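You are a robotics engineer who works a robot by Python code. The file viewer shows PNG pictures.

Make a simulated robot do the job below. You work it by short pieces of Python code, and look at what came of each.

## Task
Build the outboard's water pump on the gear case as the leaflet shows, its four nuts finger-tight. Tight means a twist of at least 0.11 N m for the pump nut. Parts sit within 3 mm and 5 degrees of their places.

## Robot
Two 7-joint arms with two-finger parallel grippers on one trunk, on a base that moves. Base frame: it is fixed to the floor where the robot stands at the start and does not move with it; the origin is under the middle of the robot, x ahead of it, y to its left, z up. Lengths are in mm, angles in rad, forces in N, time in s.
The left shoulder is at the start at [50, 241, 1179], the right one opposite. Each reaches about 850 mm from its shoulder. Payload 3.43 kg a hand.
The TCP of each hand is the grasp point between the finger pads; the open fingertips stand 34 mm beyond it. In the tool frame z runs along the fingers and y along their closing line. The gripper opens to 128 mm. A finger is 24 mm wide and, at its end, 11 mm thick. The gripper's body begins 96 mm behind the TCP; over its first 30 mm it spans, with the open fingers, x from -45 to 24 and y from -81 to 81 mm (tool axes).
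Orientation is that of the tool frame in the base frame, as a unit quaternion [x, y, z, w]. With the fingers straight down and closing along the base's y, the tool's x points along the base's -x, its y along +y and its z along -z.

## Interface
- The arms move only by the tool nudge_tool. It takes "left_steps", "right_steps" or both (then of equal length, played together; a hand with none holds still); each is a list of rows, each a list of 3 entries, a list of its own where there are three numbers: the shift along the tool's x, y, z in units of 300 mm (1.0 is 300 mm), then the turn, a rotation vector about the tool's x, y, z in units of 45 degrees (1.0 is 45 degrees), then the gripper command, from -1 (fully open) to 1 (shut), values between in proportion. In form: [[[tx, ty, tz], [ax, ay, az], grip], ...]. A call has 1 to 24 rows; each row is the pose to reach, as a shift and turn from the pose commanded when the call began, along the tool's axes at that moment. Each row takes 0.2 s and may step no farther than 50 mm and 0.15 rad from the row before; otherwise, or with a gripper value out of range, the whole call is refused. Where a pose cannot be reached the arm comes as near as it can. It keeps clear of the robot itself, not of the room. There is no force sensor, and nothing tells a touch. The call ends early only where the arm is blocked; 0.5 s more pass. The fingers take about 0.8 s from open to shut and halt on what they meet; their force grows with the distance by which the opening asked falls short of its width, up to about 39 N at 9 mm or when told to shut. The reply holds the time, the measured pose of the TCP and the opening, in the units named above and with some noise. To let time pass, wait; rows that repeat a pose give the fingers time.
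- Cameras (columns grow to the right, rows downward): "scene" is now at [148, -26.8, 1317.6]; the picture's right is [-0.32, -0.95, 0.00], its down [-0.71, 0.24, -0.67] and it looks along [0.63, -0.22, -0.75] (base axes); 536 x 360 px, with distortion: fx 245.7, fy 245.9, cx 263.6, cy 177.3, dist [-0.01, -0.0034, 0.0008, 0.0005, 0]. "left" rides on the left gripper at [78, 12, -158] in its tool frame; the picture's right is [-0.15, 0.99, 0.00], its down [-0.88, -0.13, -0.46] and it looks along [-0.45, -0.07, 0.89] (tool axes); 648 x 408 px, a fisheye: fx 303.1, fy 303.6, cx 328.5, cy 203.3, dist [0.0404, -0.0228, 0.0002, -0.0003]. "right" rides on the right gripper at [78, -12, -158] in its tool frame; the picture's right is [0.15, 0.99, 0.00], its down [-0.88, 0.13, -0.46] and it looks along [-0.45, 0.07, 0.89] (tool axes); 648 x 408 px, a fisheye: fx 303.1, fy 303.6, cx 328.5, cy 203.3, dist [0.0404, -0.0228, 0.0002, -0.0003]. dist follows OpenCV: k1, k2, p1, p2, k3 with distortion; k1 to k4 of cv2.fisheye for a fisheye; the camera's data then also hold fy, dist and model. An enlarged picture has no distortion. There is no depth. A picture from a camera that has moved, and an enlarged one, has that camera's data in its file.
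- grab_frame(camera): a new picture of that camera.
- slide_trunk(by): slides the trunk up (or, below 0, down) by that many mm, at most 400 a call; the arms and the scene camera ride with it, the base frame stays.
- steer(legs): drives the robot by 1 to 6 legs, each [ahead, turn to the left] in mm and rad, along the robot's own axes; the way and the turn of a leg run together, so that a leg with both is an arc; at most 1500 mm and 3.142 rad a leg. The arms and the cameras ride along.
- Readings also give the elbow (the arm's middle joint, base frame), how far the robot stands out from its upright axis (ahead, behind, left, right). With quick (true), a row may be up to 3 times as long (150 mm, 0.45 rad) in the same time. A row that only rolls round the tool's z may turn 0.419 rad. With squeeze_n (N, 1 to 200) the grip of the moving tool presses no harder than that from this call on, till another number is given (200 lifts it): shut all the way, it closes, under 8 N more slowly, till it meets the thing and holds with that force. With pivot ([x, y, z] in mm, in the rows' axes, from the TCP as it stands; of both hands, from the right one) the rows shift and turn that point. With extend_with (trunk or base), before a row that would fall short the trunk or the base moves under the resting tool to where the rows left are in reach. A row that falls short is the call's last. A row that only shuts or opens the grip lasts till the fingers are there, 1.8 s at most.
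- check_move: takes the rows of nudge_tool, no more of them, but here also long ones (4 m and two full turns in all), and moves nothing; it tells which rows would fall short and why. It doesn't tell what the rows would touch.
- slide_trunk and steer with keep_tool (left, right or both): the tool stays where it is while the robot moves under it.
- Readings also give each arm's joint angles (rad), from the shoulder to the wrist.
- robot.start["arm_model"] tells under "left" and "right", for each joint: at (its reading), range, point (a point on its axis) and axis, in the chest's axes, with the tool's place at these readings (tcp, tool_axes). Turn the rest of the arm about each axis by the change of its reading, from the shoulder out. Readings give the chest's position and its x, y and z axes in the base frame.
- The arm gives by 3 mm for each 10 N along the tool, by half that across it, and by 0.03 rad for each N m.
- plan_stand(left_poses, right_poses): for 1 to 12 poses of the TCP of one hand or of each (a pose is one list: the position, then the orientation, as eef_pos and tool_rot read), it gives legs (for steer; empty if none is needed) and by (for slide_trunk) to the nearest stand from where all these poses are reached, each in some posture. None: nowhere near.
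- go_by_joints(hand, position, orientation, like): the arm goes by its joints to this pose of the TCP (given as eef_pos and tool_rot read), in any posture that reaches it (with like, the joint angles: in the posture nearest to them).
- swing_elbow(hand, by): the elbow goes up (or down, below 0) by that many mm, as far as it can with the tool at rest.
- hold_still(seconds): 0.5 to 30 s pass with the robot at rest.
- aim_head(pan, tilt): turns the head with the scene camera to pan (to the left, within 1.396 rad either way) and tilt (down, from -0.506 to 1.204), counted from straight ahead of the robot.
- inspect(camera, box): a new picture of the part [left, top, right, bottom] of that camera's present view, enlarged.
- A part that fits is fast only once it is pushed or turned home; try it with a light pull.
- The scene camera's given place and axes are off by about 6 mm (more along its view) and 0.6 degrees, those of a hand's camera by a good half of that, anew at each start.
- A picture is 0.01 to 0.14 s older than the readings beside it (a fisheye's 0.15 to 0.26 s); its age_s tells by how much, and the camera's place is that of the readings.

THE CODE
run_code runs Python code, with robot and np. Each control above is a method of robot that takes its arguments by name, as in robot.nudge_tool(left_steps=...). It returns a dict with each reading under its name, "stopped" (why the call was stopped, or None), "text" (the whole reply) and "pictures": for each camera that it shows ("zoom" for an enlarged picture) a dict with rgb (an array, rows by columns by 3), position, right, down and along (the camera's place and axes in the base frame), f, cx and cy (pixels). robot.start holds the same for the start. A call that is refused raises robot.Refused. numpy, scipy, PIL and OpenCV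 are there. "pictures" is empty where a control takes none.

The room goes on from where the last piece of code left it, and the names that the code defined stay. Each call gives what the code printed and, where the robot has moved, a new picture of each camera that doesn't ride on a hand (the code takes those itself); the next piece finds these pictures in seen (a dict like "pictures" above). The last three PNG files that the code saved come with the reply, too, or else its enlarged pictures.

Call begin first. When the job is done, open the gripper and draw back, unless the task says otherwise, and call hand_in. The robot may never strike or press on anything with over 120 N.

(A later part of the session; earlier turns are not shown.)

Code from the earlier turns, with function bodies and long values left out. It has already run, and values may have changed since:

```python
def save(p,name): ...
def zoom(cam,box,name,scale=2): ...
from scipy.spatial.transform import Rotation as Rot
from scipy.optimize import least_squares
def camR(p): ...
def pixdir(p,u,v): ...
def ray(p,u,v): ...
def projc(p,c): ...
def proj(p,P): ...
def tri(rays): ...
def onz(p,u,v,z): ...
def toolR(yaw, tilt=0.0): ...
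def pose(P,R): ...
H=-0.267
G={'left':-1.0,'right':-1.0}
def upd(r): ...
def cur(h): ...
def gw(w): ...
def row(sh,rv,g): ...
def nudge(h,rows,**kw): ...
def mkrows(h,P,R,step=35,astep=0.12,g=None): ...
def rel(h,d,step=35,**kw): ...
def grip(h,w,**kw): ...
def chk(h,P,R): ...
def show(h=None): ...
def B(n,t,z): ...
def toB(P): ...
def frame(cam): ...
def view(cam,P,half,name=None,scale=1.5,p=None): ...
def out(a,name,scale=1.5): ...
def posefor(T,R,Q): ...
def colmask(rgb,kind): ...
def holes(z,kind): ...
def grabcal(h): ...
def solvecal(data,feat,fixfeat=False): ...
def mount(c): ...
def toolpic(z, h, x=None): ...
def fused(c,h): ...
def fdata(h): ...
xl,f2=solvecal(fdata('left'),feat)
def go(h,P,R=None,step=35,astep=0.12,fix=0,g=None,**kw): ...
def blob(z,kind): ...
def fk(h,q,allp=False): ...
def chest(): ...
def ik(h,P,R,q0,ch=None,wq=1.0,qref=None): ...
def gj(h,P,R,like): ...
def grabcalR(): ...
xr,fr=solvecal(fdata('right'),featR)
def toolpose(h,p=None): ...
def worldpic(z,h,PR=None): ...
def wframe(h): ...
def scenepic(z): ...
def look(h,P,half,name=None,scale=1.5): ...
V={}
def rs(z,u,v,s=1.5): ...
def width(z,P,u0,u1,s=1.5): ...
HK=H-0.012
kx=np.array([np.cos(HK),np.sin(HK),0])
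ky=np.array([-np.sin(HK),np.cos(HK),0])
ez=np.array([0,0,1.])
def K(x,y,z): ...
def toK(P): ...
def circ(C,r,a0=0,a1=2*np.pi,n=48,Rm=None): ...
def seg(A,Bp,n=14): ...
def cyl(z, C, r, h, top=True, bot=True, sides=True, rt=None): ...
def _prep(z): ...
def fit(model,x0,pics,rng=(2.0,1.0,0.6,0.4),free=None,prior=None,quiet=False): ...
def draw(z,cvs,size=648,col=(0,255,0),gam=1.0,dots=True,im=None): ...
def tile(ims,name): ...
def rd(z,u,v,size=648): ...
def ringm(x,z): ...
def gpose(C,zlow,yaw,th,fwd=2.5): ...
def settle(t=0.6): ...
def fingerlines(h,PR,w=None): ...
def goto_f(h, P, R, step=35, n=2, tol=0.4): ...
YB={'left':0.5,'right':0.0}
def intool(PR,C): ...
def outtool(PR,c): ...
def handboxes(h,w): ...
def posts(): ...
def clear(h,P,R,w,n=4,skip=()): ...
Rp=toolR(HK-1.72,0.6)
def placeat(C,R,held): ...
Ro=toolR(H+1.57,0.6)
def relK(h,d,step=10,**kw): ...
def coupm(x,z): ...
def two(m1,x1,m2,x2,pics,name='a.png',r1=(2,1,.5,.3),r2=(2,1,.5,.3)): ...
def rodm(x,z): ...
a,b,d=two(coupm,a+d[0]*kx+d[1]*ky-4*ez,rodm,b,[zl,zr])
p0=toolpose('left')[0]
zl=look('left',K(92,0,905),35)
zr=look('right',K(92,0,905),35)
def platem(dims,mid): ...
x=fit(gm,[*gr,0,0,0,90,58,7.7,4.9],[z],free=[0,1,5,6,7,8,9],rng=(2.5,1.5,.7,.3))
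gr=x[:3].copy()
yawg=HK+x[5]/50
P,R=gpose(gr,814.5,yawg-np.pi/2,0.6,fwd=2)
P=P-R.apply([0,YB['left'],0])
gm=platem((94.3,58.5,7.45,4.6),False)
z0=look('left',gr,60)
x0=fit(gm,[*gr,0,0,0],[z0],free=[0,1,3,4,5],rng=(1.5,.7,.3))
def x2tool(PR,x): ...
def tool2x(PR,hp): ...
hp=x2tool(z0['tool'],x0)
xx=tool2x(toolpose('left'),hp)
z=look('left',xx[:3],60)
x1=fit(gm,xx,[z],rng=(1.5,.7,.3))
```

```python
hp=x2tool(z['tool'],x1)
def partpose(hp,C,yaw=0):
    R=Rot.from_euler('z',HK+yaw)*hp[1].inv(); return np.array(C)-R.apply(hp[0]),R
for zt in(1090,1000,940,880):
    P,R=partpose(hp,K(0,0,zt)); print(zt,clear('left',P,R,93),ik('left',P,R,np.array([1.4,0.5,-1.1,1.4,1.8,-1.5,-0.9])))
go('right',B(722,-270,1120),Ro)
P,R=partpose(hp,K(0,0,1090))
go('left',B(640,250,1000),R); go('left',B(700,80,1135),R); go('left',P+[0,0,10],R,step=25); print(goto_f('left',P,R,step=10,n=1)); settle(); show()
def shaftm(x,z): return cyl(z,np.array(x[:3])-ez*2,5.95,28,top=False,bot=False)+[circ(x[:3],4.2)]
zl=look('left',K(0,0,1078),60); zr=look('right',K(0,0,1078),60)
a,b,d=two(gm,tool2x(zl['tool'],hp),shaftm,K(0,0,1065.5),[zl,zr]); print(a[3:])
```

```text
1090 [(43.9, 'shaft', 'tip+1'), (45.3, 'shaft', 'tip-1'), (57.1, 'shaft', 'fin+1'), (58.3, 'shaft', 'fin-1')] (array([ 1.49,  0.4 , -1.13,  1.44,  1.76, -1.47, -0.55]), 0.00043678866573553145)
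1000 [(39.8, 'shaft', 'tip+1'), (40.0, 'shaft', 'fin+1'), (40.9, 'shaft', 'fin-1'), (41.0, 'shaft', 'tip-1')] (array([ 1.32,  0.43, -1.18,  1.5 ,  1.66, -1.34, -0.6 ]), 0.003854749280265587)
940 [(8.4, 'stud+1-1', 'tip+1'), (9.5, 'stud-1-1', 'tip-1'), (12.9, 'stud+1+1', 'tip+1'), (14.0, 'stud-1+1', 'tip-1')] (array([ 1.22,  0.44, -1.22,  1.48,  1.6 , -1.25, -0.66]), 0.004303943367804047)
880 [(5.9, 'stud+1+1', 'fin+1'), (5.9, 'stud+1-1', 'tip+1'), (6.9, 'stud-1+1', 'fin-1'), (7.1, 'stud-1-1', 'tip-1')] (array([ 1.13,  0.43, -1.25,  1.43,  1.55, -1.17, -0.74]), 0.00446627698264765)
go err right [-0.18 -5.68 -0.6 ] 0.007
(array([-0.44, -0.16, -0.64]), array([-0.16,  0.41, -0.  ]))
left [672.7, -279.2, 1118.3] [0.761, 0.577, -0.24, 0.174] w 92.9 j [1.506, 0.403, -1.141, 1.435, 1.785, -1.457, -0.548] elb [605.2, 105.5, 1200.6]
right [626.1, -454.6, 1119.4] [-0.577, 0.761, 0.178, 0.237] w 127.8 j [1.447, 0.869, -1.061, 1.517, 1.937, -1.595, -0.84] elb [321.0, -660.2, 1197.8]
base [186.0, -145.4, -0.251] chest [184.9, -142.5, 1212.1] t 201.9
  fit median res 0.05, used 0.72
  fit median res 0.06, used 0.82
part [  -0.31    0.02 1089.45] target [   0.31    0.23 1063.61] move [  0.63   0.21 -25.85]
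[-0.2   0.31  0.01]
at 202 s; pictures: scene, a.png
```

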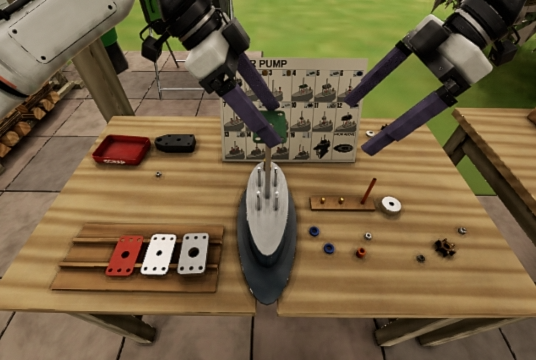

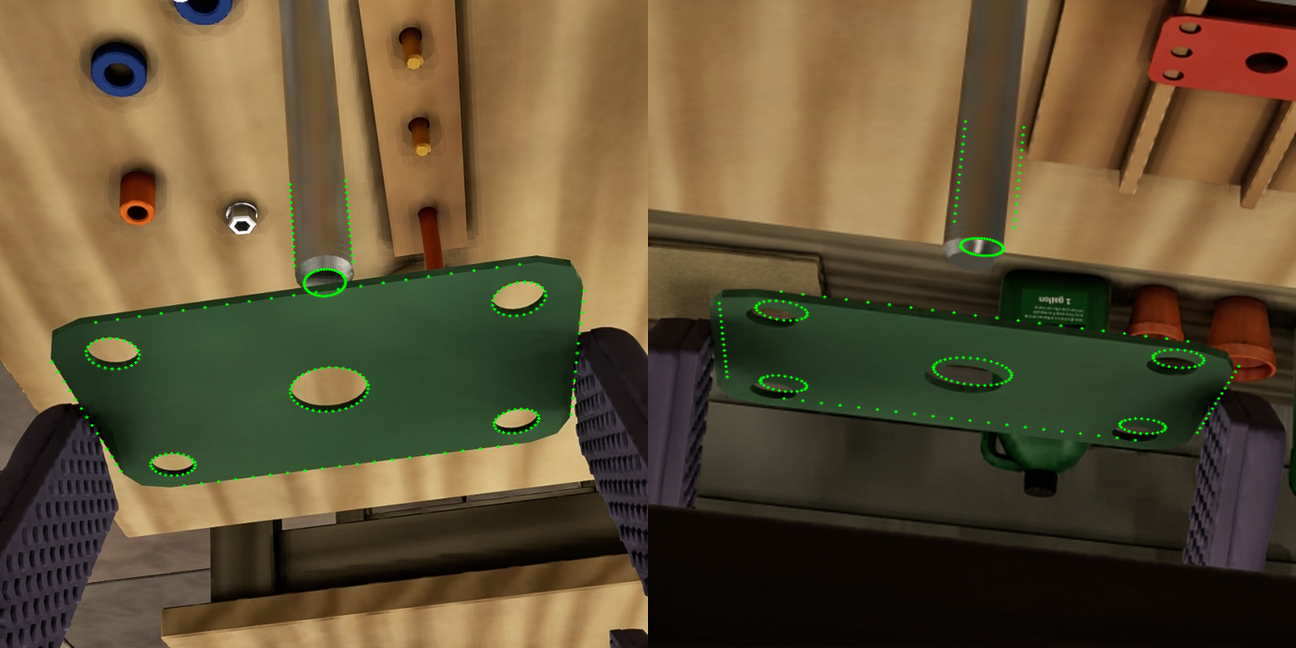

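```python
obs=[]
z=V['s1']; raw=z['raw']
for P,uv in[(K(0,0,1065.3),(512,193)),(K(36,20,940),(457,376)),(K(36,-20,940),(553,378)),(K(-36,20,940),(453,513)),(K(-36,-20,940),(558,513))]:
    obs.append((raw,pixdir(z,(uv[0]+.5)/2-.5,(uv[1]+.5)/2-.5),P))
z=look('scene',f2[('red',3)],65)
for u,v,dd in holes(z,'red'):
    Q=onz(z,u,v,819.5); k=min([k for k in f2 if k[0]=='red'],key=lambda k:np.linalg.norm(f2[k]-Q)); print(k,toB(Q)-toB(f2[k]))
    if k==('red',3): obs.append((z['raw'],pixdir(z,u,v),f2[k]))
for k in fr:
    z=look('scene',fr[k],35); bl=blob(z,'blue' if k!='g' else 'or')
    if bl: obs.append((z['raw'],pixdir(z,bl[0],bl[1]),fr[k]))
def sres(x):
    o=[]
    for raw,dv,P in obs:
        Rm=camR(raw); D=Rm@Rot.from_rotvec(x[:3]).apply(dv); v=P-(raw['position']+Rm@x[3:]); o.append(v-D*(v@D))
    return np.r_[np.concatenate(o),x[3:]/15,x[:3]*40]
s=least_squares(sres,np.zeros(6),x_scale=[.01]*3+[5]*3); SC=s.x; print(np.degrees(SC[:3]),SC[3:]); print(s.fun[:-6].reshape(-1,3))
def shifted(z,dv):
    q=dict(z); q['position']=z['position']+dv; return q
def alignto(z,model,x,rng=(2.5,1.2,.6,.3)):
    C=np.array(x[:3],float); dv=C-z['position']; dv/=np.linalg.norm(dv); e1=np.cross(dv,ez); e1/=np.linalg.norm(e1); e2=np.cross(dv,e1); _prep(z)
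    m=lambda y,zz:[c+y[0]*e1+y[1]*e2 for c in model(x,zz)]
    y=fit(m,[0,0],[z],rng=rng); print('  view shift',y); return shifted(z,-(y[0]*e1+y[1]*e2))
def shaftm(x,z): return cyl(z,np.array(x[:3])-ez*2,5.95,28,top=False,bot=False)+([circ(x[:3],4.2)] if z.get('top',True) else [])
zs=look('scene',K(0,0,1060),60); zs['top']=False; zl['top']=False
a=fit(gm,tool2x(zl['tool'],hp),[zl],rng=(.7,.3)); zr2=alignto(zr,gm,a); zs2=alignto(zs,gm,a)
b=fit(shaftm,K(0,0,1065.3),[zl,zr2,zs2],rng=(2,1,.5,.3)); d=toK(b)-toK(a[:3]); print(toK(a[:3]),a[3:],toK(b),d)
tile([draw(z,gm(a,z)+shaftm(b,z),size=520) for z in(zl,zr2,zs2)],'a.png')
```

```text
('red', 4) [ 3.08  3.89 -0.52]
('red', 5) [ 3.01  3.63 -0.33]
('red', 6) [ 2.97  3.46 -0.2 ]
('red', 3) [2.43 3.88 0.06]
('red', 0) [ 2.21  4.19 -0.54]
('red', 1) [ 2.1   4.03 -0.45]
('red', 2) [ 2.07  3.8  -0.34]
[-0.01  0.28  0.37] [  6.87   0.82 -11.19]
[[ 0.23  0.46  0.14]
 [-0.18 -0.59 -0.  ]
 [ 0.02 -0.76  0.29]
 [ 0.14 -0.08  0.16]
 [-0.24  0.03 -0.15]
 [-0.43  0.04 -0.19]
 [-0.49 -0.26  0.02]
 [ 0.64  0.43  0.19]
 [ 0.13  0.77 -0.21]]
  fit median res 0.05, used 0.96
  fit median res 0.09, used 0.98
  view shift [ 1.57 -1.95]
  fit median res 0.17, used 0.70
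  view shift [1.42 0.38]
  fit median res 0.05, used 0.83
[  -0.38   -0.42 1089.15] [-0.3   0.33 -0.  ] [   0.42    1.13 1064.3 ] [  0.79   1.55 -24.85]
at 202 s; pictures: a.png
```

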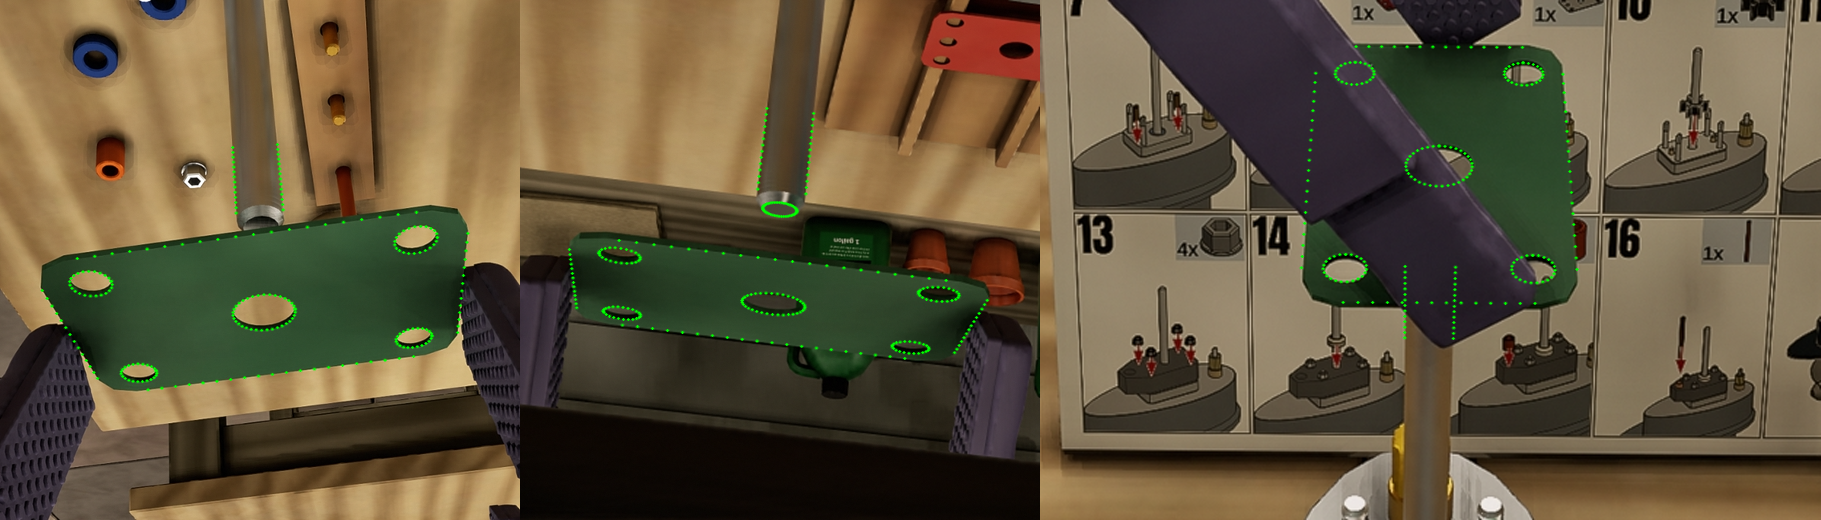

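```python
relK('left',[d[0],d[1],-15]); relK('left',[0,0,-20],step=4); settle()
def shaftline(za,zb):
    return lambda x,z: cyl(z,np.array([x[0],x[1],za]),5.95,za-zb,top=False,bot=False)
zl=look('left',K(0,0,1055),60); zr=look('right',K(0,0,1055),60)
a=fit(gm,tool2x(zl['tool'],hp),[zl],rng=(.7,.3)); print(toK(a[:3]),a[3:])
tile([draw(z,[]) for z in(zl,zr)],'a.png')
```

```text
fit median res 0.04, used 0.94
[   0.36    2.15 1054.03] [-0.28  0.31  0.02]
at 205 s; pictures: scene, a.png
```

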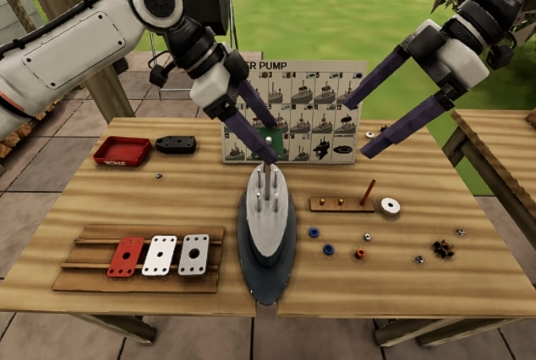

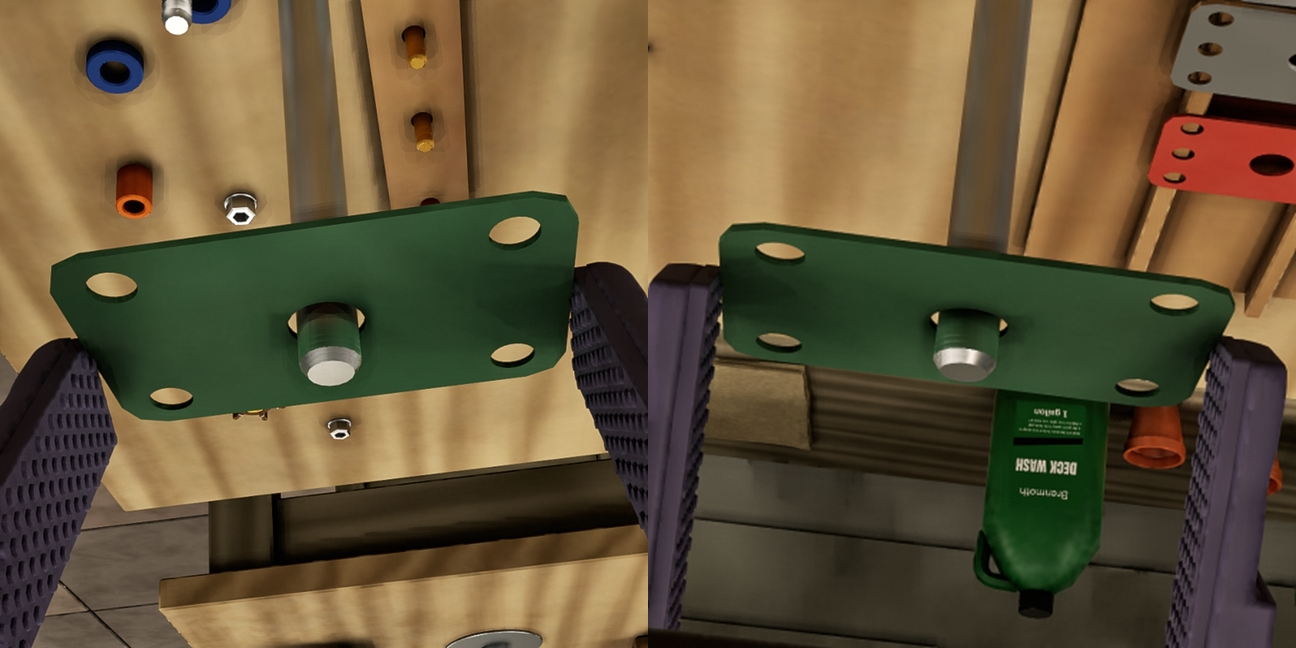

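```python
relK('left',[0.3,-0.3,-96],step=12); go('right',B(722,-260,1030),Ro); settle()
def casem(zcut=940,near_only=True,shaft=True):
    def m(x,z):
        Rm=Rot.from_euler('z',HK+x[3]/50).as_matrix(); C=np.array(x[:3]); cv=[]
        side=np.sign(toK(z['position'])[1])
        for sx in(-1,1):
            for sy in((side,) if near_only else(-1,1)):
                c=C+Rm@[36*sx,20*sy,0]; cv+=cyl(z,c-ez*2,3.9,13,top=False,bot=False)+[circ(c,2.75,n=24)]
        return cv
    return m
cm=casem()
def plate_vs_studs(h,o,pm,hp,zc=950):
    zl=look(h,K(0,0,zc),60); zr=look(o,K(0,0,zc),60)
    a=fit(pm,tool2x(zl['tool'],hp),[zl],rng=(1.2,.7,.3)); zr=alignto(zr,pm,a)
    b=fit(cm,[*K(0,0,940),0],[zl,zr],rng=(2,1,.5,.3)); d=toK(b[:3])-toK(a[:3]); dy=(b[3]-a[5])/50
    print('part',toK(a[:3]),a[3:],'case',toK(b[:3]),b[3].round(2),'move',d,'yaw deg',round(np.degrees(dy),2))
    tile([draw(z,pm(a,z)+cm(b,z)) for z in(zl,zr)],'a.png'); return a,b,d,dy
a,b,d,dy=plate_vs_studs('left','right',gm,hp)
```

```text
fit median res 0.05, used 0.92
  fit median res 0.10, used 0.91
  view shift [ 1.35 -0.9 ]
  fit median res 0.06, used 0.93
part [ -0.36   1.3  957.02] [-0.27  0.28  0.03] case [ -0.6    0.69 939.07] 0.01 move [ -0.24  -0.61 -17.95] yaw deg -0.02
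at 208 s; pictures: scene, a.png
```

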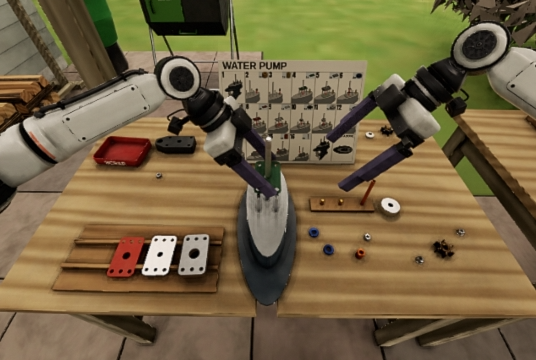

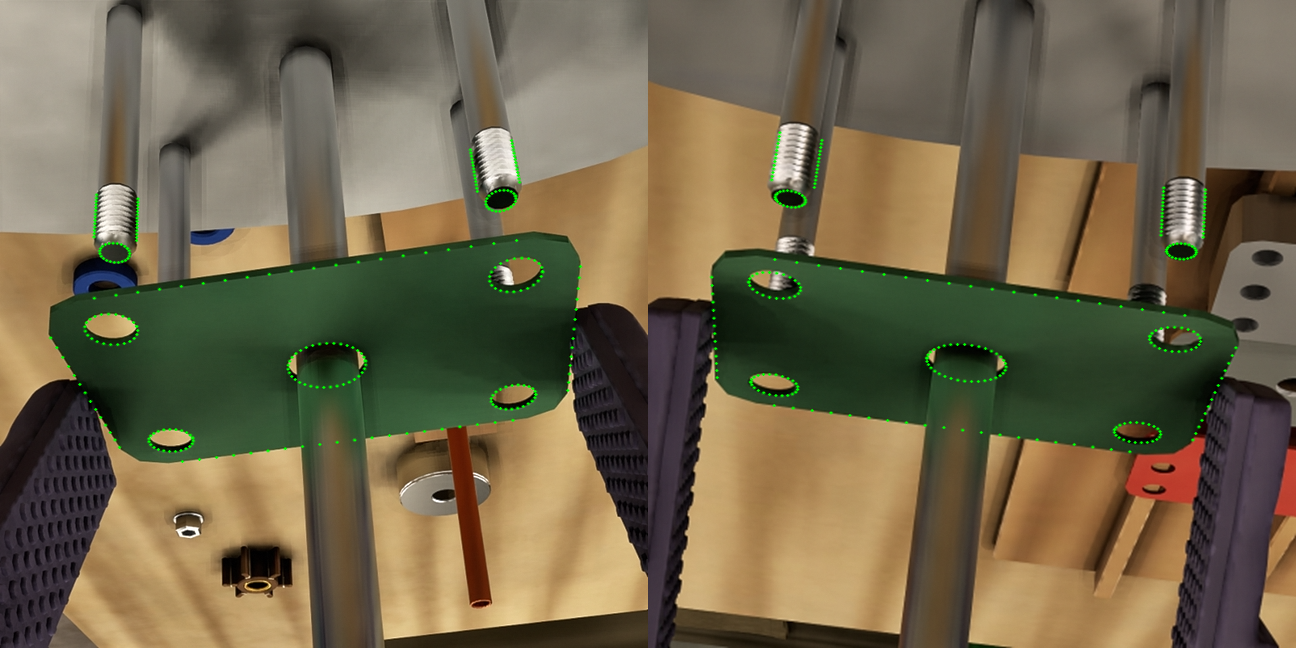

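```python
relK('left',[d[0],d[1],-12]); relK('left',[0,0,-24],step=3); settle()
zl=look('left',K(0,0,925),60); a=fit(gm,tool2x(zl['tool'],hp),[zl],rng=(1.2,.7,.3)); print(toK(a[:3]),a[3:])
ok=np.abs(a[3:5]).max()<1.2
if ok:
    relK('left',[0,0,-40],step=5); settle()
z2=look('left',K(0,0,885),60); a2=fit(gm,tool2x(z2['tool'],hp),[z2],rng=(1.2,.7,.3)); print(toK(a2[:3]),a2[3:])
tile([draw(zl,[]),draw(z2,[])],'a.png')
```

```text
fit median res 0.08, used 0.83
[  0.81   2.5  921.46] [1.15 0.18 0.27]
  fit median res 0.08, used 0.73
[  0.9    2.55 881.61] [1.14 0.6  0.07]
at 214 s; pictures: scene, a.png
```

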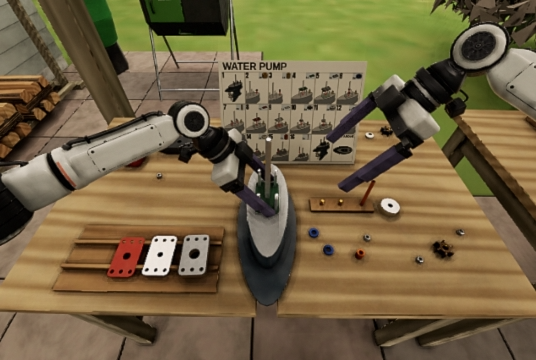

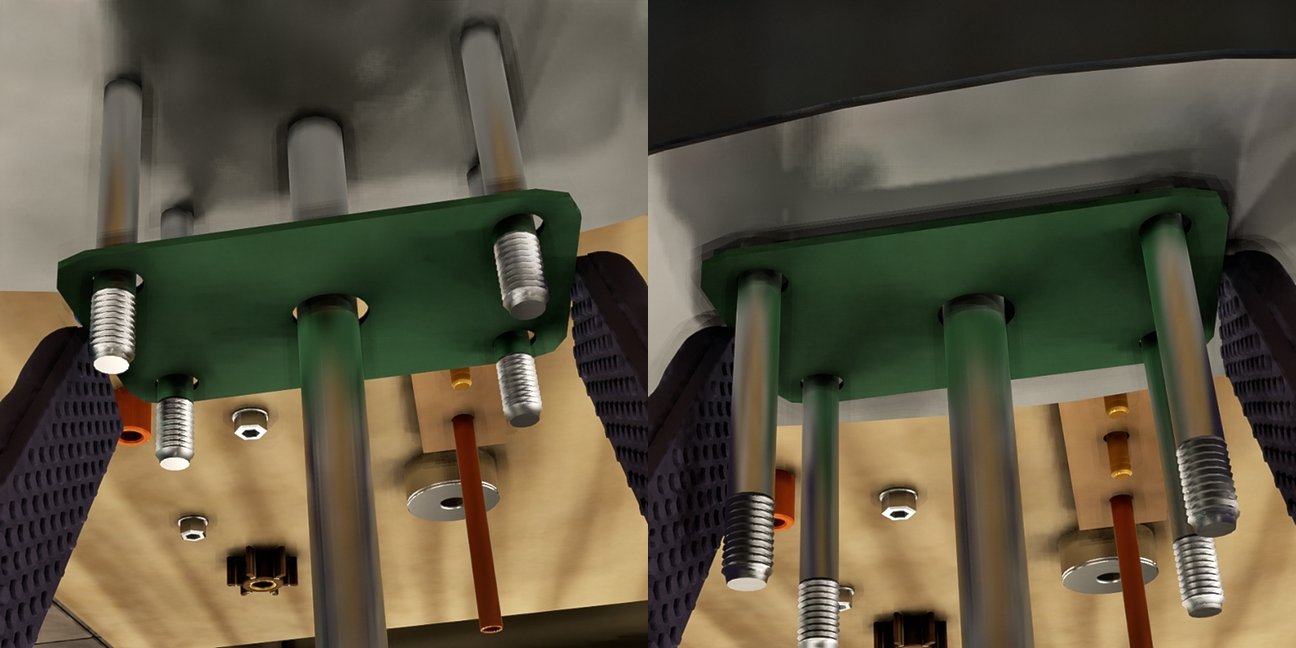

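```python
relK('left',[0,0,-1],step=1); print(grip('left',104)); relK('left',[0,0,15],step=8); relK('left',[0,110,70],step=25); settle()
zr=look('right',K(0,0,880),60); a=fit(gm,[*K(0,0,876.5),0,0,0],[zr],free=[0,1,3,4,5],rng=(2,1.2,.7,.3)); print(toK(a[:3]),a[3:])
ba=onz(V['r2'],871/1.5,470/1.5,836); print(toB(ba))
P,R=gpose(ba,822,H-np.pi/2,0.6,fwd=2)
go('left',P+[0,0,110],R,g=gw(114)); go('left',P+[0,0,45],R,step=20); settle()
z=look('left',ba,62)
def blockm(x,z,dims=None):
    x=np.array(x); cv=platem(dims,True)(x[:10] if dims is None else x[:6],z); return cv
tile([draw(zr,gm(a,zr)),draw(z,blockm([*ba,0,0,0,94,58,12,4.6],z))],'a.png'); show('left')
```

```text
104.1
  fit median res 0.05, used 0.76
[  1.24   0.92 876.5 ] [ 1.13  0.22 -0.08]
[598.92  64.68 836.  ]
left [598.6, -83.5, 903.6] [0.76, 0.579, -0.236, 0.18] w 114.2 j [0.96, 1.11, -1.248, 2.007, 1.679, -1.042, -0.859] elb [486.2, 305.1, 1135.6]
base [186.0, -145.4, -0.251] chest [185.3, -142.2, 1217.9] t 221.7
at 222 s; pictures: scene, a.png
```

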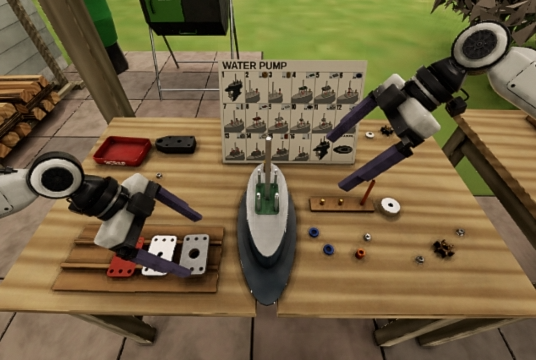

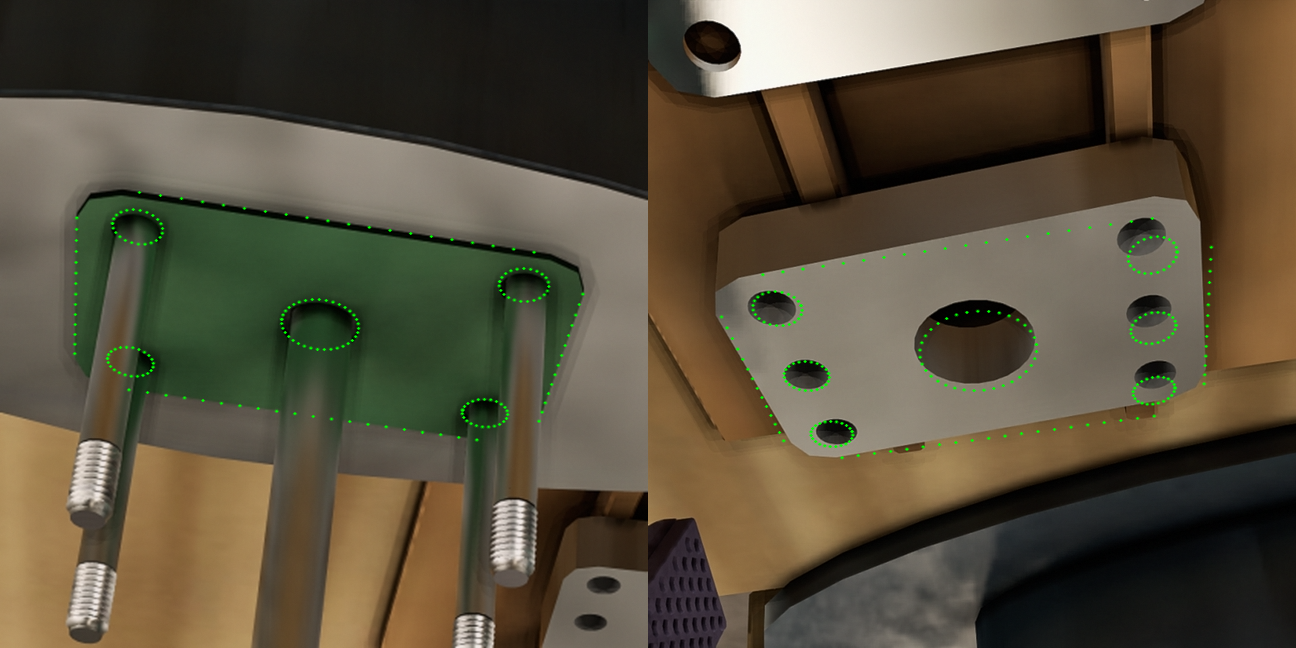

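```python
def basefree(x,z):
    cv=platem(None,True)(x[:10],z); Rm=(Rot.from_euler('z',HK)*Rot.from_rotvec(np.array(x[3:6])/50)).as_matrix()
    side=np.sign((z['position']-np.array(x[:3]))@Rm[:,1])
    cv.append(seg(np.array(x[:3])+Rm@[-36,side*x[7]/2,-x[10]],np.array(x[:3])+Rm@[36,side*x[7]/2,-x[10]],20)); return cv
x=fit(basefree,[*(ba+3*ky),0,0,3.5,94,58,12,4.6,18],[z],free=[0,1,5],rng=(2.5,1.5,.7))
x=fit(basefree,x,[z],free=[0,1,2,5,6,7,8,9,10],rng=(2.5,1.2,.7,.3)); print(toB(x[:3]),x[3:])
out(draw(z,basefree(x,z),size=900),'a.png',1)
```

```text
fit median res 0.15, used 0.96
  fit median res 0.05, used 1.00
[598.38  65.57 834.28] [ 0.    0.    3.16 93.96 58.37 12.39  4.52 15.88]
at 222 s; pictures: a.png
```

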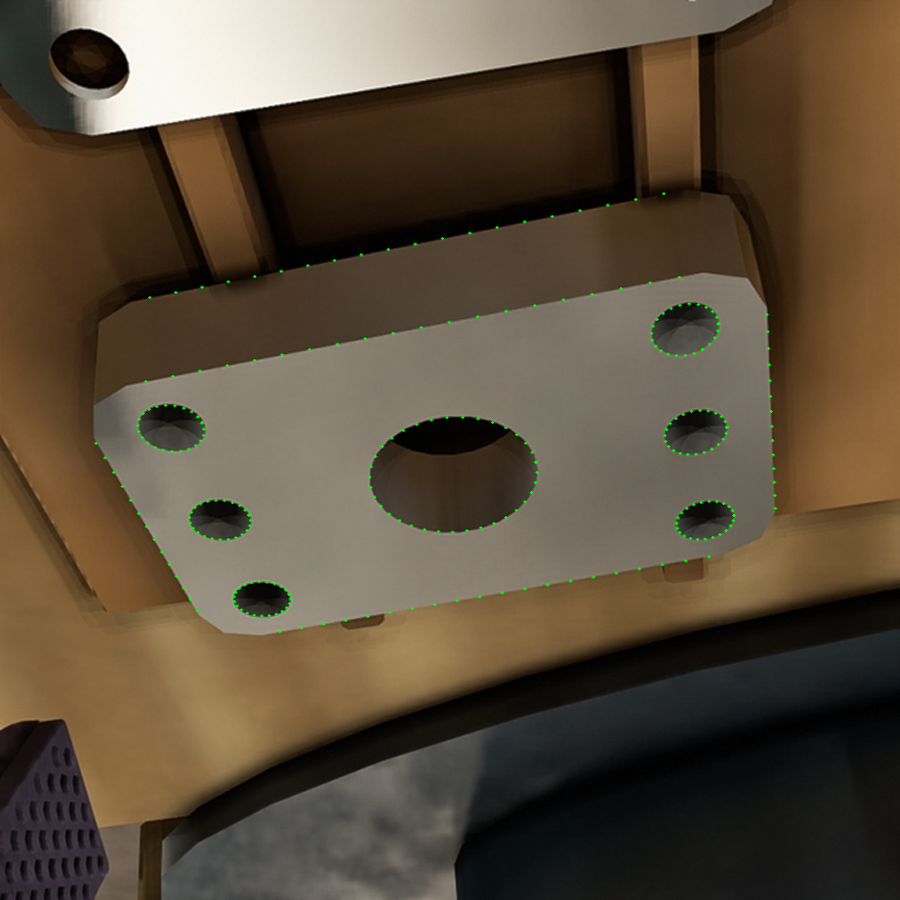

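```python
ba=x[:3].copy(); yawb=HK+x[5]/50
P,R=gpose(ba,820.5,yawb-np.pi/2,0.6,fwd=3.5); P=P-R.apply([0,YB['left'],0])
goto_f('left',P+[0,0,20],R,step=10,n=1)
print(goto_f('left',P,R,step=10,n=1)); print(grip('left',0,squeeze_n=32)); settle()
bm=platem((94,58.3,12.4,4.52),True)
z0=look('left',ba,60); x0=fit(bm,[*ba,0,0,x[5]],[z0],rng=(1.5,.7,.3)); print(toB(x0[:3]),x0[3:]); hp=x2tool(z0['tool'],x0); print(hp[0])
rel('left',[0,0,10],step=4); rel('left',[0,0,50],step=15); settle()
xx=tool2x(toolpose('left'),hp); z=look('left',xx[:3],60); x1=fit(bm,xx,[z],rng=(1.5,.7,.3)); print(x1-xx,x1[3:]); hp=x2tool(z['tool'],x1)
go('right',B(722,-265,1140),Ro)
P,R=partpose(hp,K(0,0.7,1100))
go('left',B(640,90,1040),R); go('left',B(700,40,1145),R); go('left',P+[0,0,10],R,step=25); print(goto_f('left',P,R,step=10,n=1)); settle(); show()
def vs_shaft(h,o,pm,x0,free=None,zc=1075,half=60,tops=(False,True),scene=True,srng=(2.5,1.2,.6,.3)):
    zl=look(h,K(0,0,zc),half); zr=look(o,K(0,0,zc),half); zl['top'],zr['top']=tops
    a=fit(pm,x0(zl['tool']),[zl],rng=(1.2,.7,.3),free=free); pics=[zl,alignto(zr,pm,a,rng=srng)]
    if scene:
        zs=look('scene',K(0,0,zc-25),half+15); zs['top']=False; zs['low']=True; pics.append(alignto(zs,pm,a,rng=srng))
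    def sm(x,z):
        if z.get('low'): return cyl(z,np.array(x[:3])-ez*25,5.95,40,top=False,bot=False)
        return shaftm(x,z)
    b=fit(sm,K(0.3,0.7,1065),pics,rng=(2,1,.5,.3)); d=toK(b)-toK(a[:3]); print('part',toK(a[:3]),a[3:],'shaft',toK(b),'move',d)
    tile([draw(z,pm(a,z)+sm(b,z),size=560) for z in pics],'a.png'); return a,b,d
a,b,d=vs_shaft('left','right',bm,lambda PR:tool2x(PR,hp),zc=1080)
```

```text
(array([-0.64,  0.69, -0.3 ]), array([ 0.01, -0.23,  0.07]))
93.5
  fit median res 0.03, used 1.00
[598.19  66.46 833.69] [-0.09  0.19  2.96]
[ 1.9   0.76 24.83]
  fit median res 0.01, used 1.00
[ 0.05  0.    0.04 -0.03  0.02 -0.04] [-0.18  0.26  2.96]
go err left [-1.07  3.35  4.2 ] 0.003
go err left [-0.35 -6.3  -0.9 ] 0.005
go err left [ 4.16  2.35 -2.37] 0.003
(array([-1.48,  0.27, -0.04]), array([-0.11,  0.21, -0.06]))
left [671.0, -275.2, 1121.5] [0.762, 0.577, -0.233, 0.181] w 93.5 j [1.475, 0.428, -1.14, 1.48, 1.752, -1.438, -0.541] elb [602.6, 114.2, 1205.9]
right [630.5, -445.1, 1138.9] [-0.581, 0.758, 0.18, 0.235] w 127.8 j [1.457, 0.834, -1.054, 1.506, 1.929, -1.602, -0.82] elb [330.9, -654.0, 1215.7]
base [186.0, -145.4, -0.251] chest [183.7, -143.6, 1226.3] t 235.0
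  fit median res 0.04, used 1.00
  fit median res 0.13, used 0.97
  view shift [ 0.86 -0.08]
  fit median res 0.10, used 0.76
  view shift [2.15 0.3 ]
  fit median res 0.06, used 0.97
part [  -1.56    0.84 1100.27] [-0.13  0.14 -0.04] shaft [   0.43    1.89 1064.72] move [  1.99   1.05 -35.55]
at 235 s; pictures: scene, a.png
```

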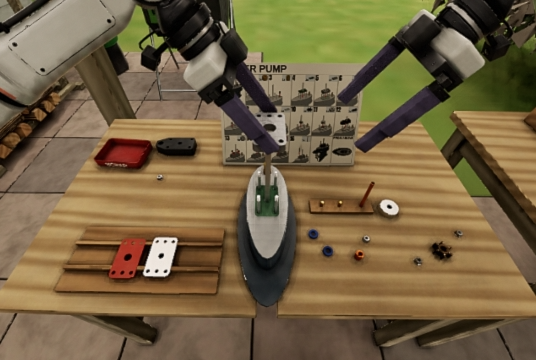

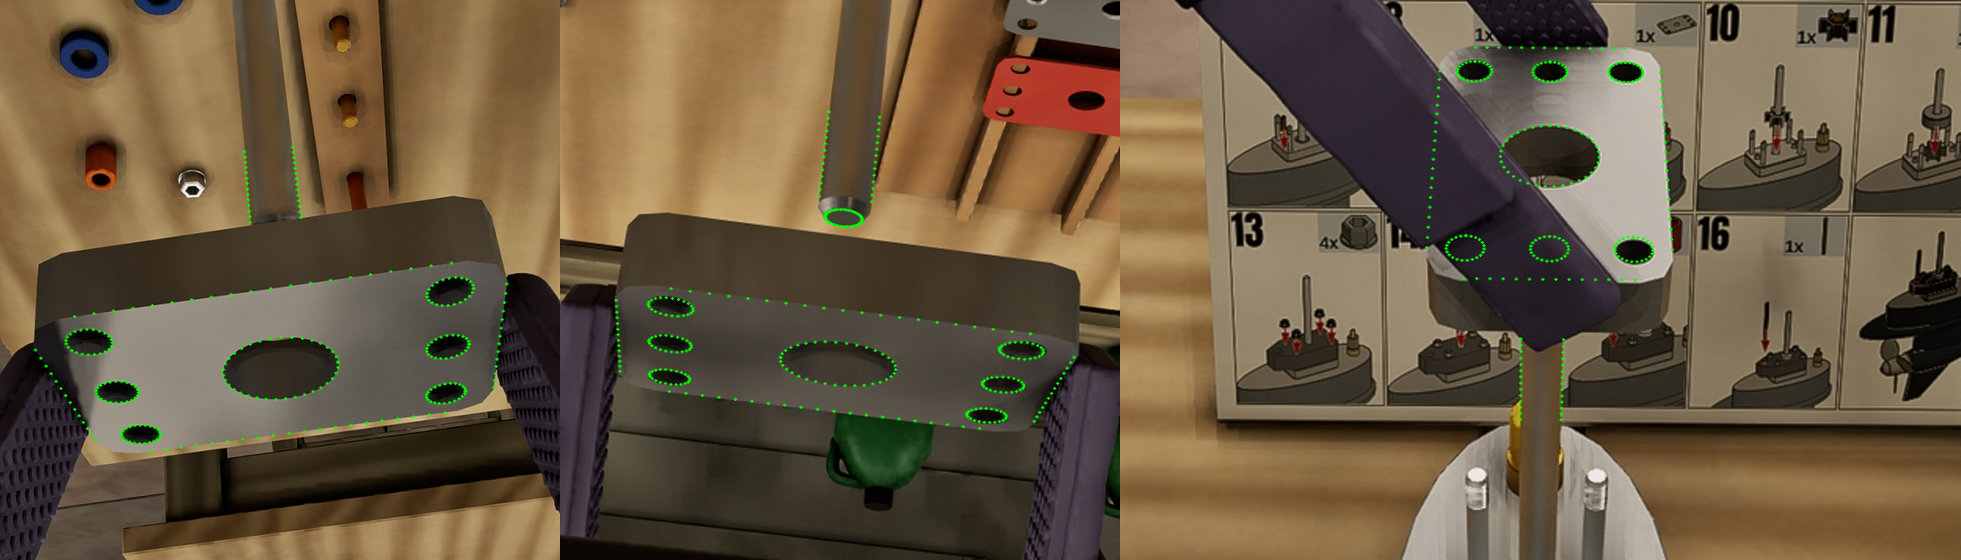

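```python
relK('left',[d[0],d[1],-12]); relK('left',[0,0,-120],step=12); go('right',B(722,-260,1030),Ro); settle()
a,b,d,dy=plate_vs_studs('left','right',bm,hp)
def adjust(h,d,drot,pivot,step=10):
    # d: world shift; drot: world rotation vector about the world point pivot
    P0,R0=toolpose(h); Rn=Rot.from_rotvec(drot); Pn=pivot+Rn.apply(P0-pivot)+d
    sh=R0.inv().apply(Pn-P0); rv=R0.inv().apply(drot); n=int(max(1,np.ceil(np.linalg.norm(sh)/step),np.ceil(np.linalg.norm(rv)/0.05)))
    return nudge(h,[row(sh*i/n,rv*i/n,G[h]) for i in range(1,n+1)])
def Kv(d): return d[0]*kx+d[1]*ky+d[2]*ez
```

```text
fit median res 0.01, used 0.96
  fit median res 0.14, used 0.90
  view shift [ 0.89 -0.73]
  fit median res 0.06, used 0.89
part [  0.85   0.28 967.35] [-0.16  0.11  0.04] case [  0.29   0.69 939.47] -0.34 move [ -0.56   0.41 -27.88] yaw deg -0.43
at 240 s; pictures: scene, a.png
```

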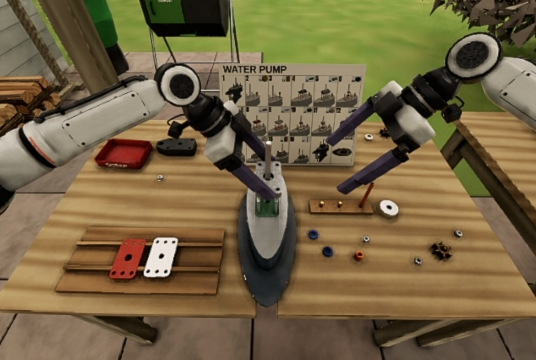

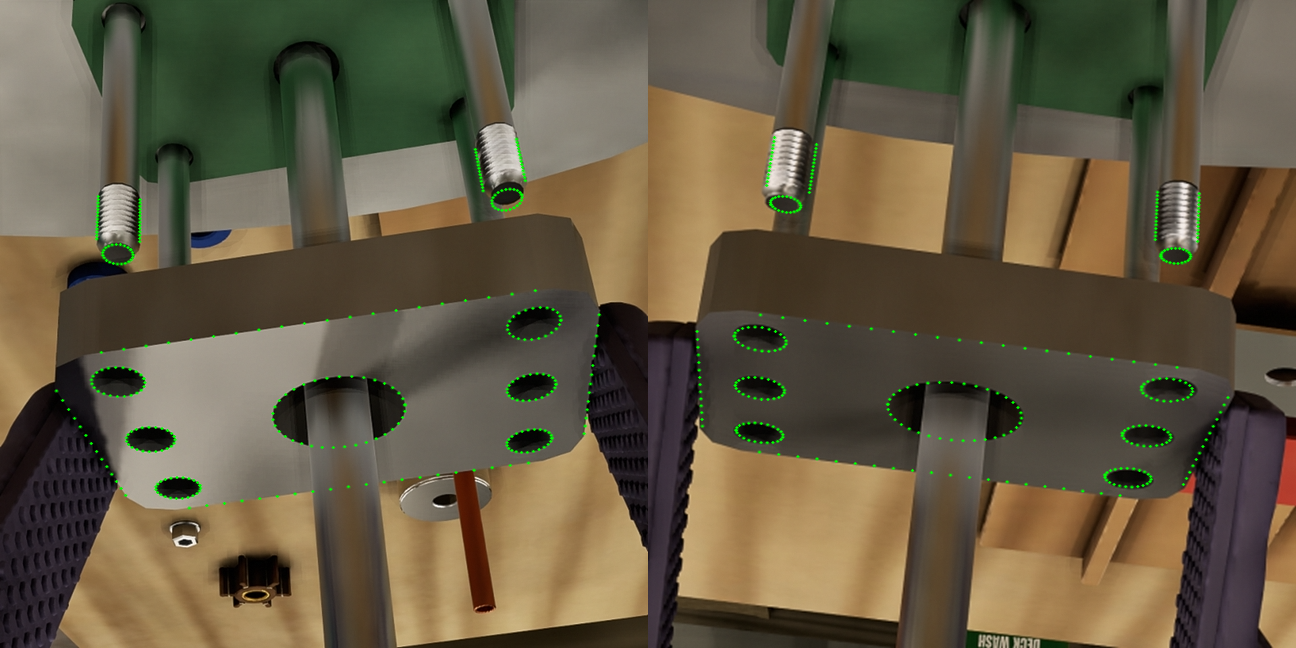

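```python
def inhand(h,pm,hp,half=60,rng=(1.2,.7,.3),free=None):
    xx=tool2x(toolpose(h),hp); z=look(h,xx[:3],half); xx=tool2x(z['tool'],hp); a=fit(pm,xx,[z],rng=rng,free=free,quiet=True)
    print('  at',toK(a[:3]),a[3:],'slip',a-xx); return a,a-xx,z
adjust('left',Kv([d[0],d[1],-7]),[0,0,dy*0.4],a[:3]); relK('left',[0,0,-13],step=2.5); settle()
a,sl,z1=inhand('left',bm,hp)
if np.abs(sl).max()<0.8 and toK(a[:3])[2]<949.5:
    relK('left',[0,0,-25],step=5); settle(); a,sl,z1=inhand('left',bm,hp)
    if np.abs(sl).max()<0.8:
        relK('left',[0,0,-29],step=5); settle(); a,sl,z1=inhand('left',bm,hp)
zr=look('right',K(0,0,895),60)
tile([draw(z1,[]),draw(zr,[])],'a.png')
```

```text
at [ -0.07   2.71 947.41] [-0.17  0.05  0.13] slip [-0.    0.01 -0.01  0.02 -0.03  0.04]
  at [ -0.34   1.32 924.26] [-0.08  0.12  0.09] slip [ 0.01 -0.01 -0.03  0.02 -0.05  0.07]
  at [ -0.57   2.18 893.77] [-0.21  0.06  0.24] slip [ 0.01 -0.01 -0.04  0.03 -0.04  0.05]
at 247 s; pictures: scene, a.png
```

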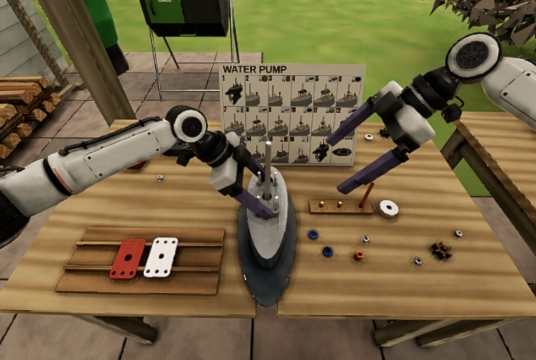

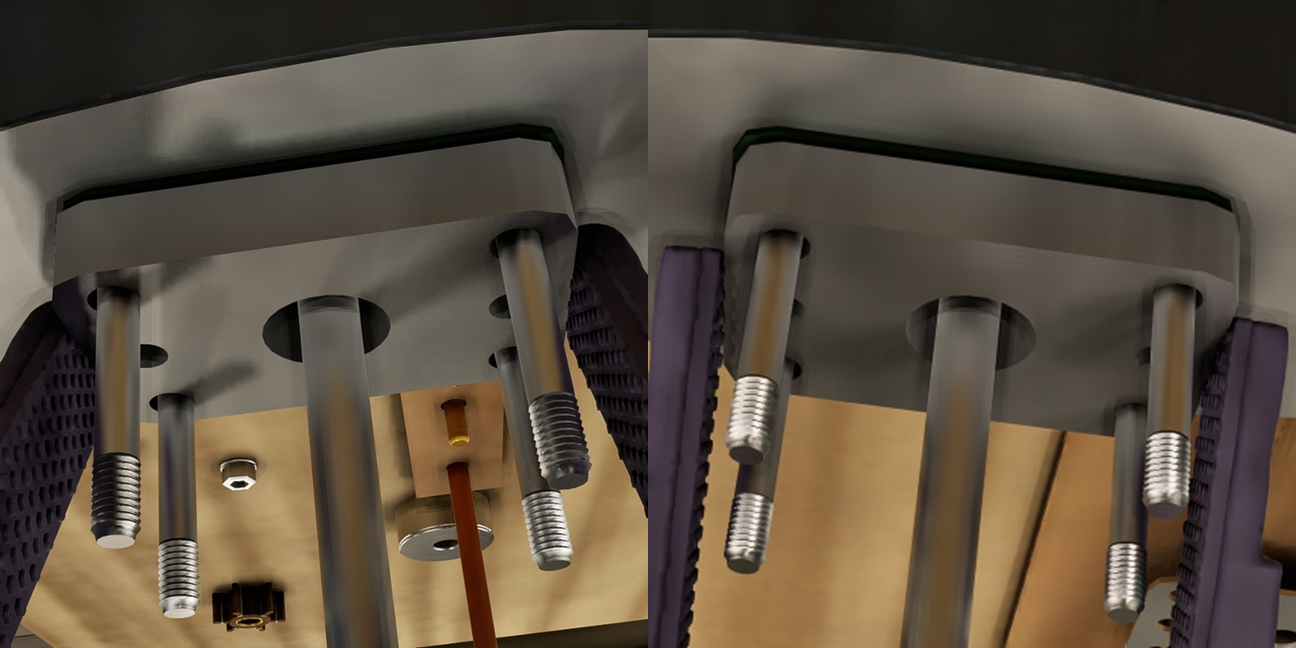

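```python
relK('left',[0,0,-2.5],step=1); print(grip('left',104)); relK('left',[0,0,15],step=8); relK('left',[0,110,70],step=25); settle()
zr=look('right',K(0,0,890),60); a=fit(bm,[*K(0,0,892.5),0,0,0],[zr],free=[0,1,3,4,5],rng=(2,1.2,.7,.3)); print(toK(a[:3]),a[3:])
Rol=toolR(H-1.57,0.6)
go('left',B(722,60,1030),Rol,g=-1)
s1=fr['s1']+[0,0,3.3]; s2=fr['s2']+[0,0,3.3]
ys=H+1.2
P,R=gpose(s1,802,ys,0.6); print(chk('right',P,R), clear('right',P,R,44))
go('right',P+[0,0,110],R,g=gw(46)); print(goto_f('right',P+[0,0,18],R,n=1,step=20)); settle()
z=look('right',s1,35); x=fit(ringm,[*s1,12,7,7],[z],free=[0,1,3,4,5],rng=(2,1.2,.7,.3)); print(toB(x[:3]),x[3:])
tile([draw(zr,bm(a,zr)),draw(z,ringm(x,z)+fingerlines('right',z['tool']))],'a.png'); show('right')
```

```text
103.6
  fit median res 0.06, used 0.74
[  0.66   1.8  892.5 ] [0.31 0.5  0.13]
every row is in reach [(96.1, 'stud-1-1', 'tip+1'), (96.7, 'stud-1-1', 'fin+1'), (104.4, 'stud-1-1', 'tip-1'), (104.9, 'stud-1-1', 'fin-1')]
(array([-0.06,  2.6 ,  1.88]), array([ 0.36,  0.2 , -0.15]))
  fit median res 0.01, used 0.99
[ 667.73 -219.82  806.88] [12.36  7.21  6.43]
right [579.4, -395.5, 856.9] [-0.428, 0.854, 0.135, 0.263] w 46.5 j [0.867, 0.972, -1.283, 1.887, 1.337, -0.834, -0.389] elb [256.1, -663.3, 1111.6]
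base [186.0, -145.4, -0.251] chest [185.9, -142.9, 1229.0] t 257.0
at 257 s; pictures: scene, a.png
```

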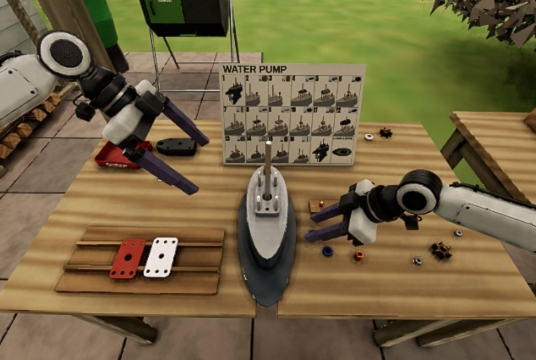

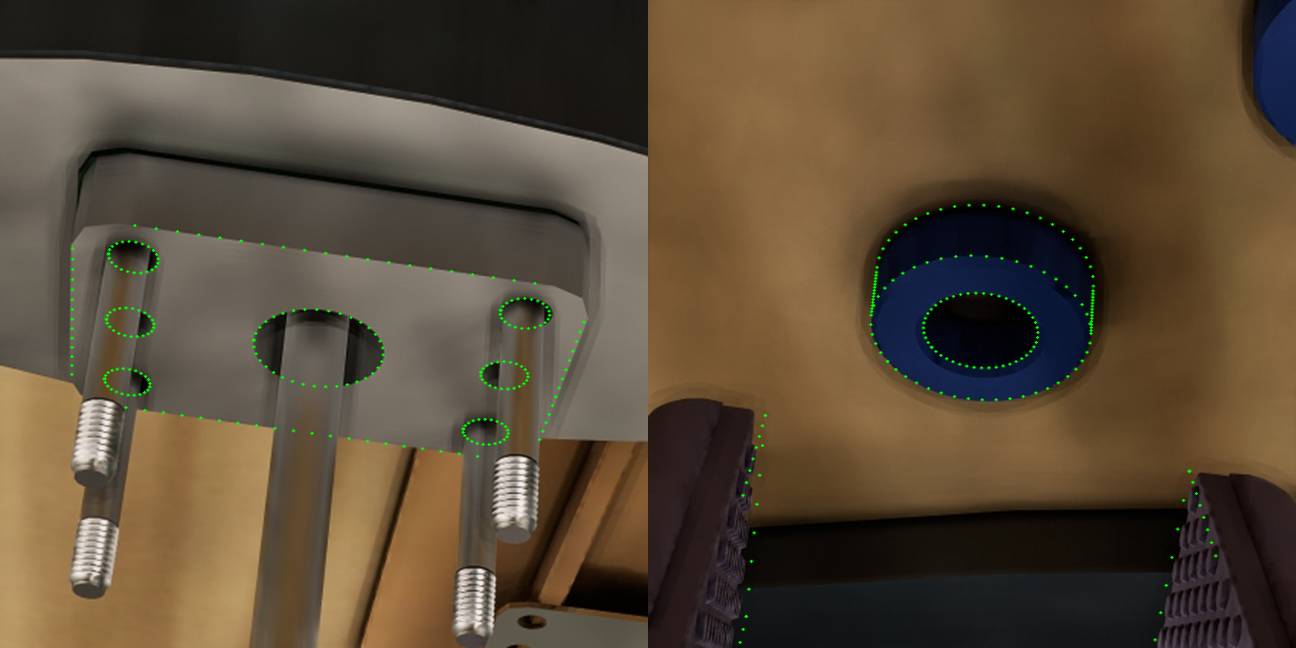

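```python
s1=x[:3].copy()
P,R=gpose(s1,801.8,ys,0.6,fwd=1.5)
print(goto_f('right',P+[0,0,6],R,step=10,n=1)); print(goto_f('right',P,R,step=4,n=1)); print(grip('right',0,squeeze_n=20)); settle()
def ringp(r,h,ri,ch=0.0):
    # tiltable ring, x = top centre + rotation*50
    def m(x,z):
        Rm=(Rot.from_euler('z',HK)*Rot.from_rotvec(np.array(x[3:6])/50)).as_matrix(); C=np.array(x[:3])
        zz={'position':Rm.T@(z['position']-C)}
        cv=cyl(zz,[0,0,-ch],r,h-2*ch,top=False)+[circ([0,0,0],r-ch),circ([0,0,0],ri)]
        return [C+c@Rm.T for c in cv]
    return m
sm_=ringp(12.1,7,7.2,0.3)
z0=look('right',s1,30); x0=fit(sm_,[*s1,0,0,0],[z0],free=[0,1,3,4],rng=(1.5,.7,.3)); print(toB(x0[:3]),x0[3:]); hp=x2tool(z0['tool'],x0); print(hp[0])
rel('right',[0,0,10],step=4); rel('right',[0,0,40],step=15); settle()
a,sl,z=inhand('right',sm_,hp,half=30,free=[0,1,3,4])
tile([draw(z0,sm_(x0,z0)),draw(z,sm_(a,z))],'a.png'); show('right')
```

```text
(array([-0.08,  0.7 , -1.54]), array([ 0.31,  0.08, -0.11]))
(array([ 0.18, -0.29, -0.85]), array([-0.39, -0.22,  0.34]))
23.4
  fit median res 0.07, used 0.76
[ 668.46 -219.67  806.88] [ 2.47 -0.89  0.  ]
[ 6.85 -0.4  30.18]
  at [ -51.99 -118.94  858.41] [-0.02  0.01  0.04] slip [ 0.27  0.7   0.   -2.54  0.9   0.  ]
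right [579.5, -397.9, 886.9] [-0.434, 0.851, 0.132, 0.263] w 23.3 j [0.944, 1.012, -1.288, 1.948, 1.375, -0.881, -0.365] elb [254.0, -671.0, 1123.2]
base [186.0, -145.4, -0.251] chest [185.2, -142.5, 1226.9] t 263.8
at 264 s; pictures: scene, a.png
```

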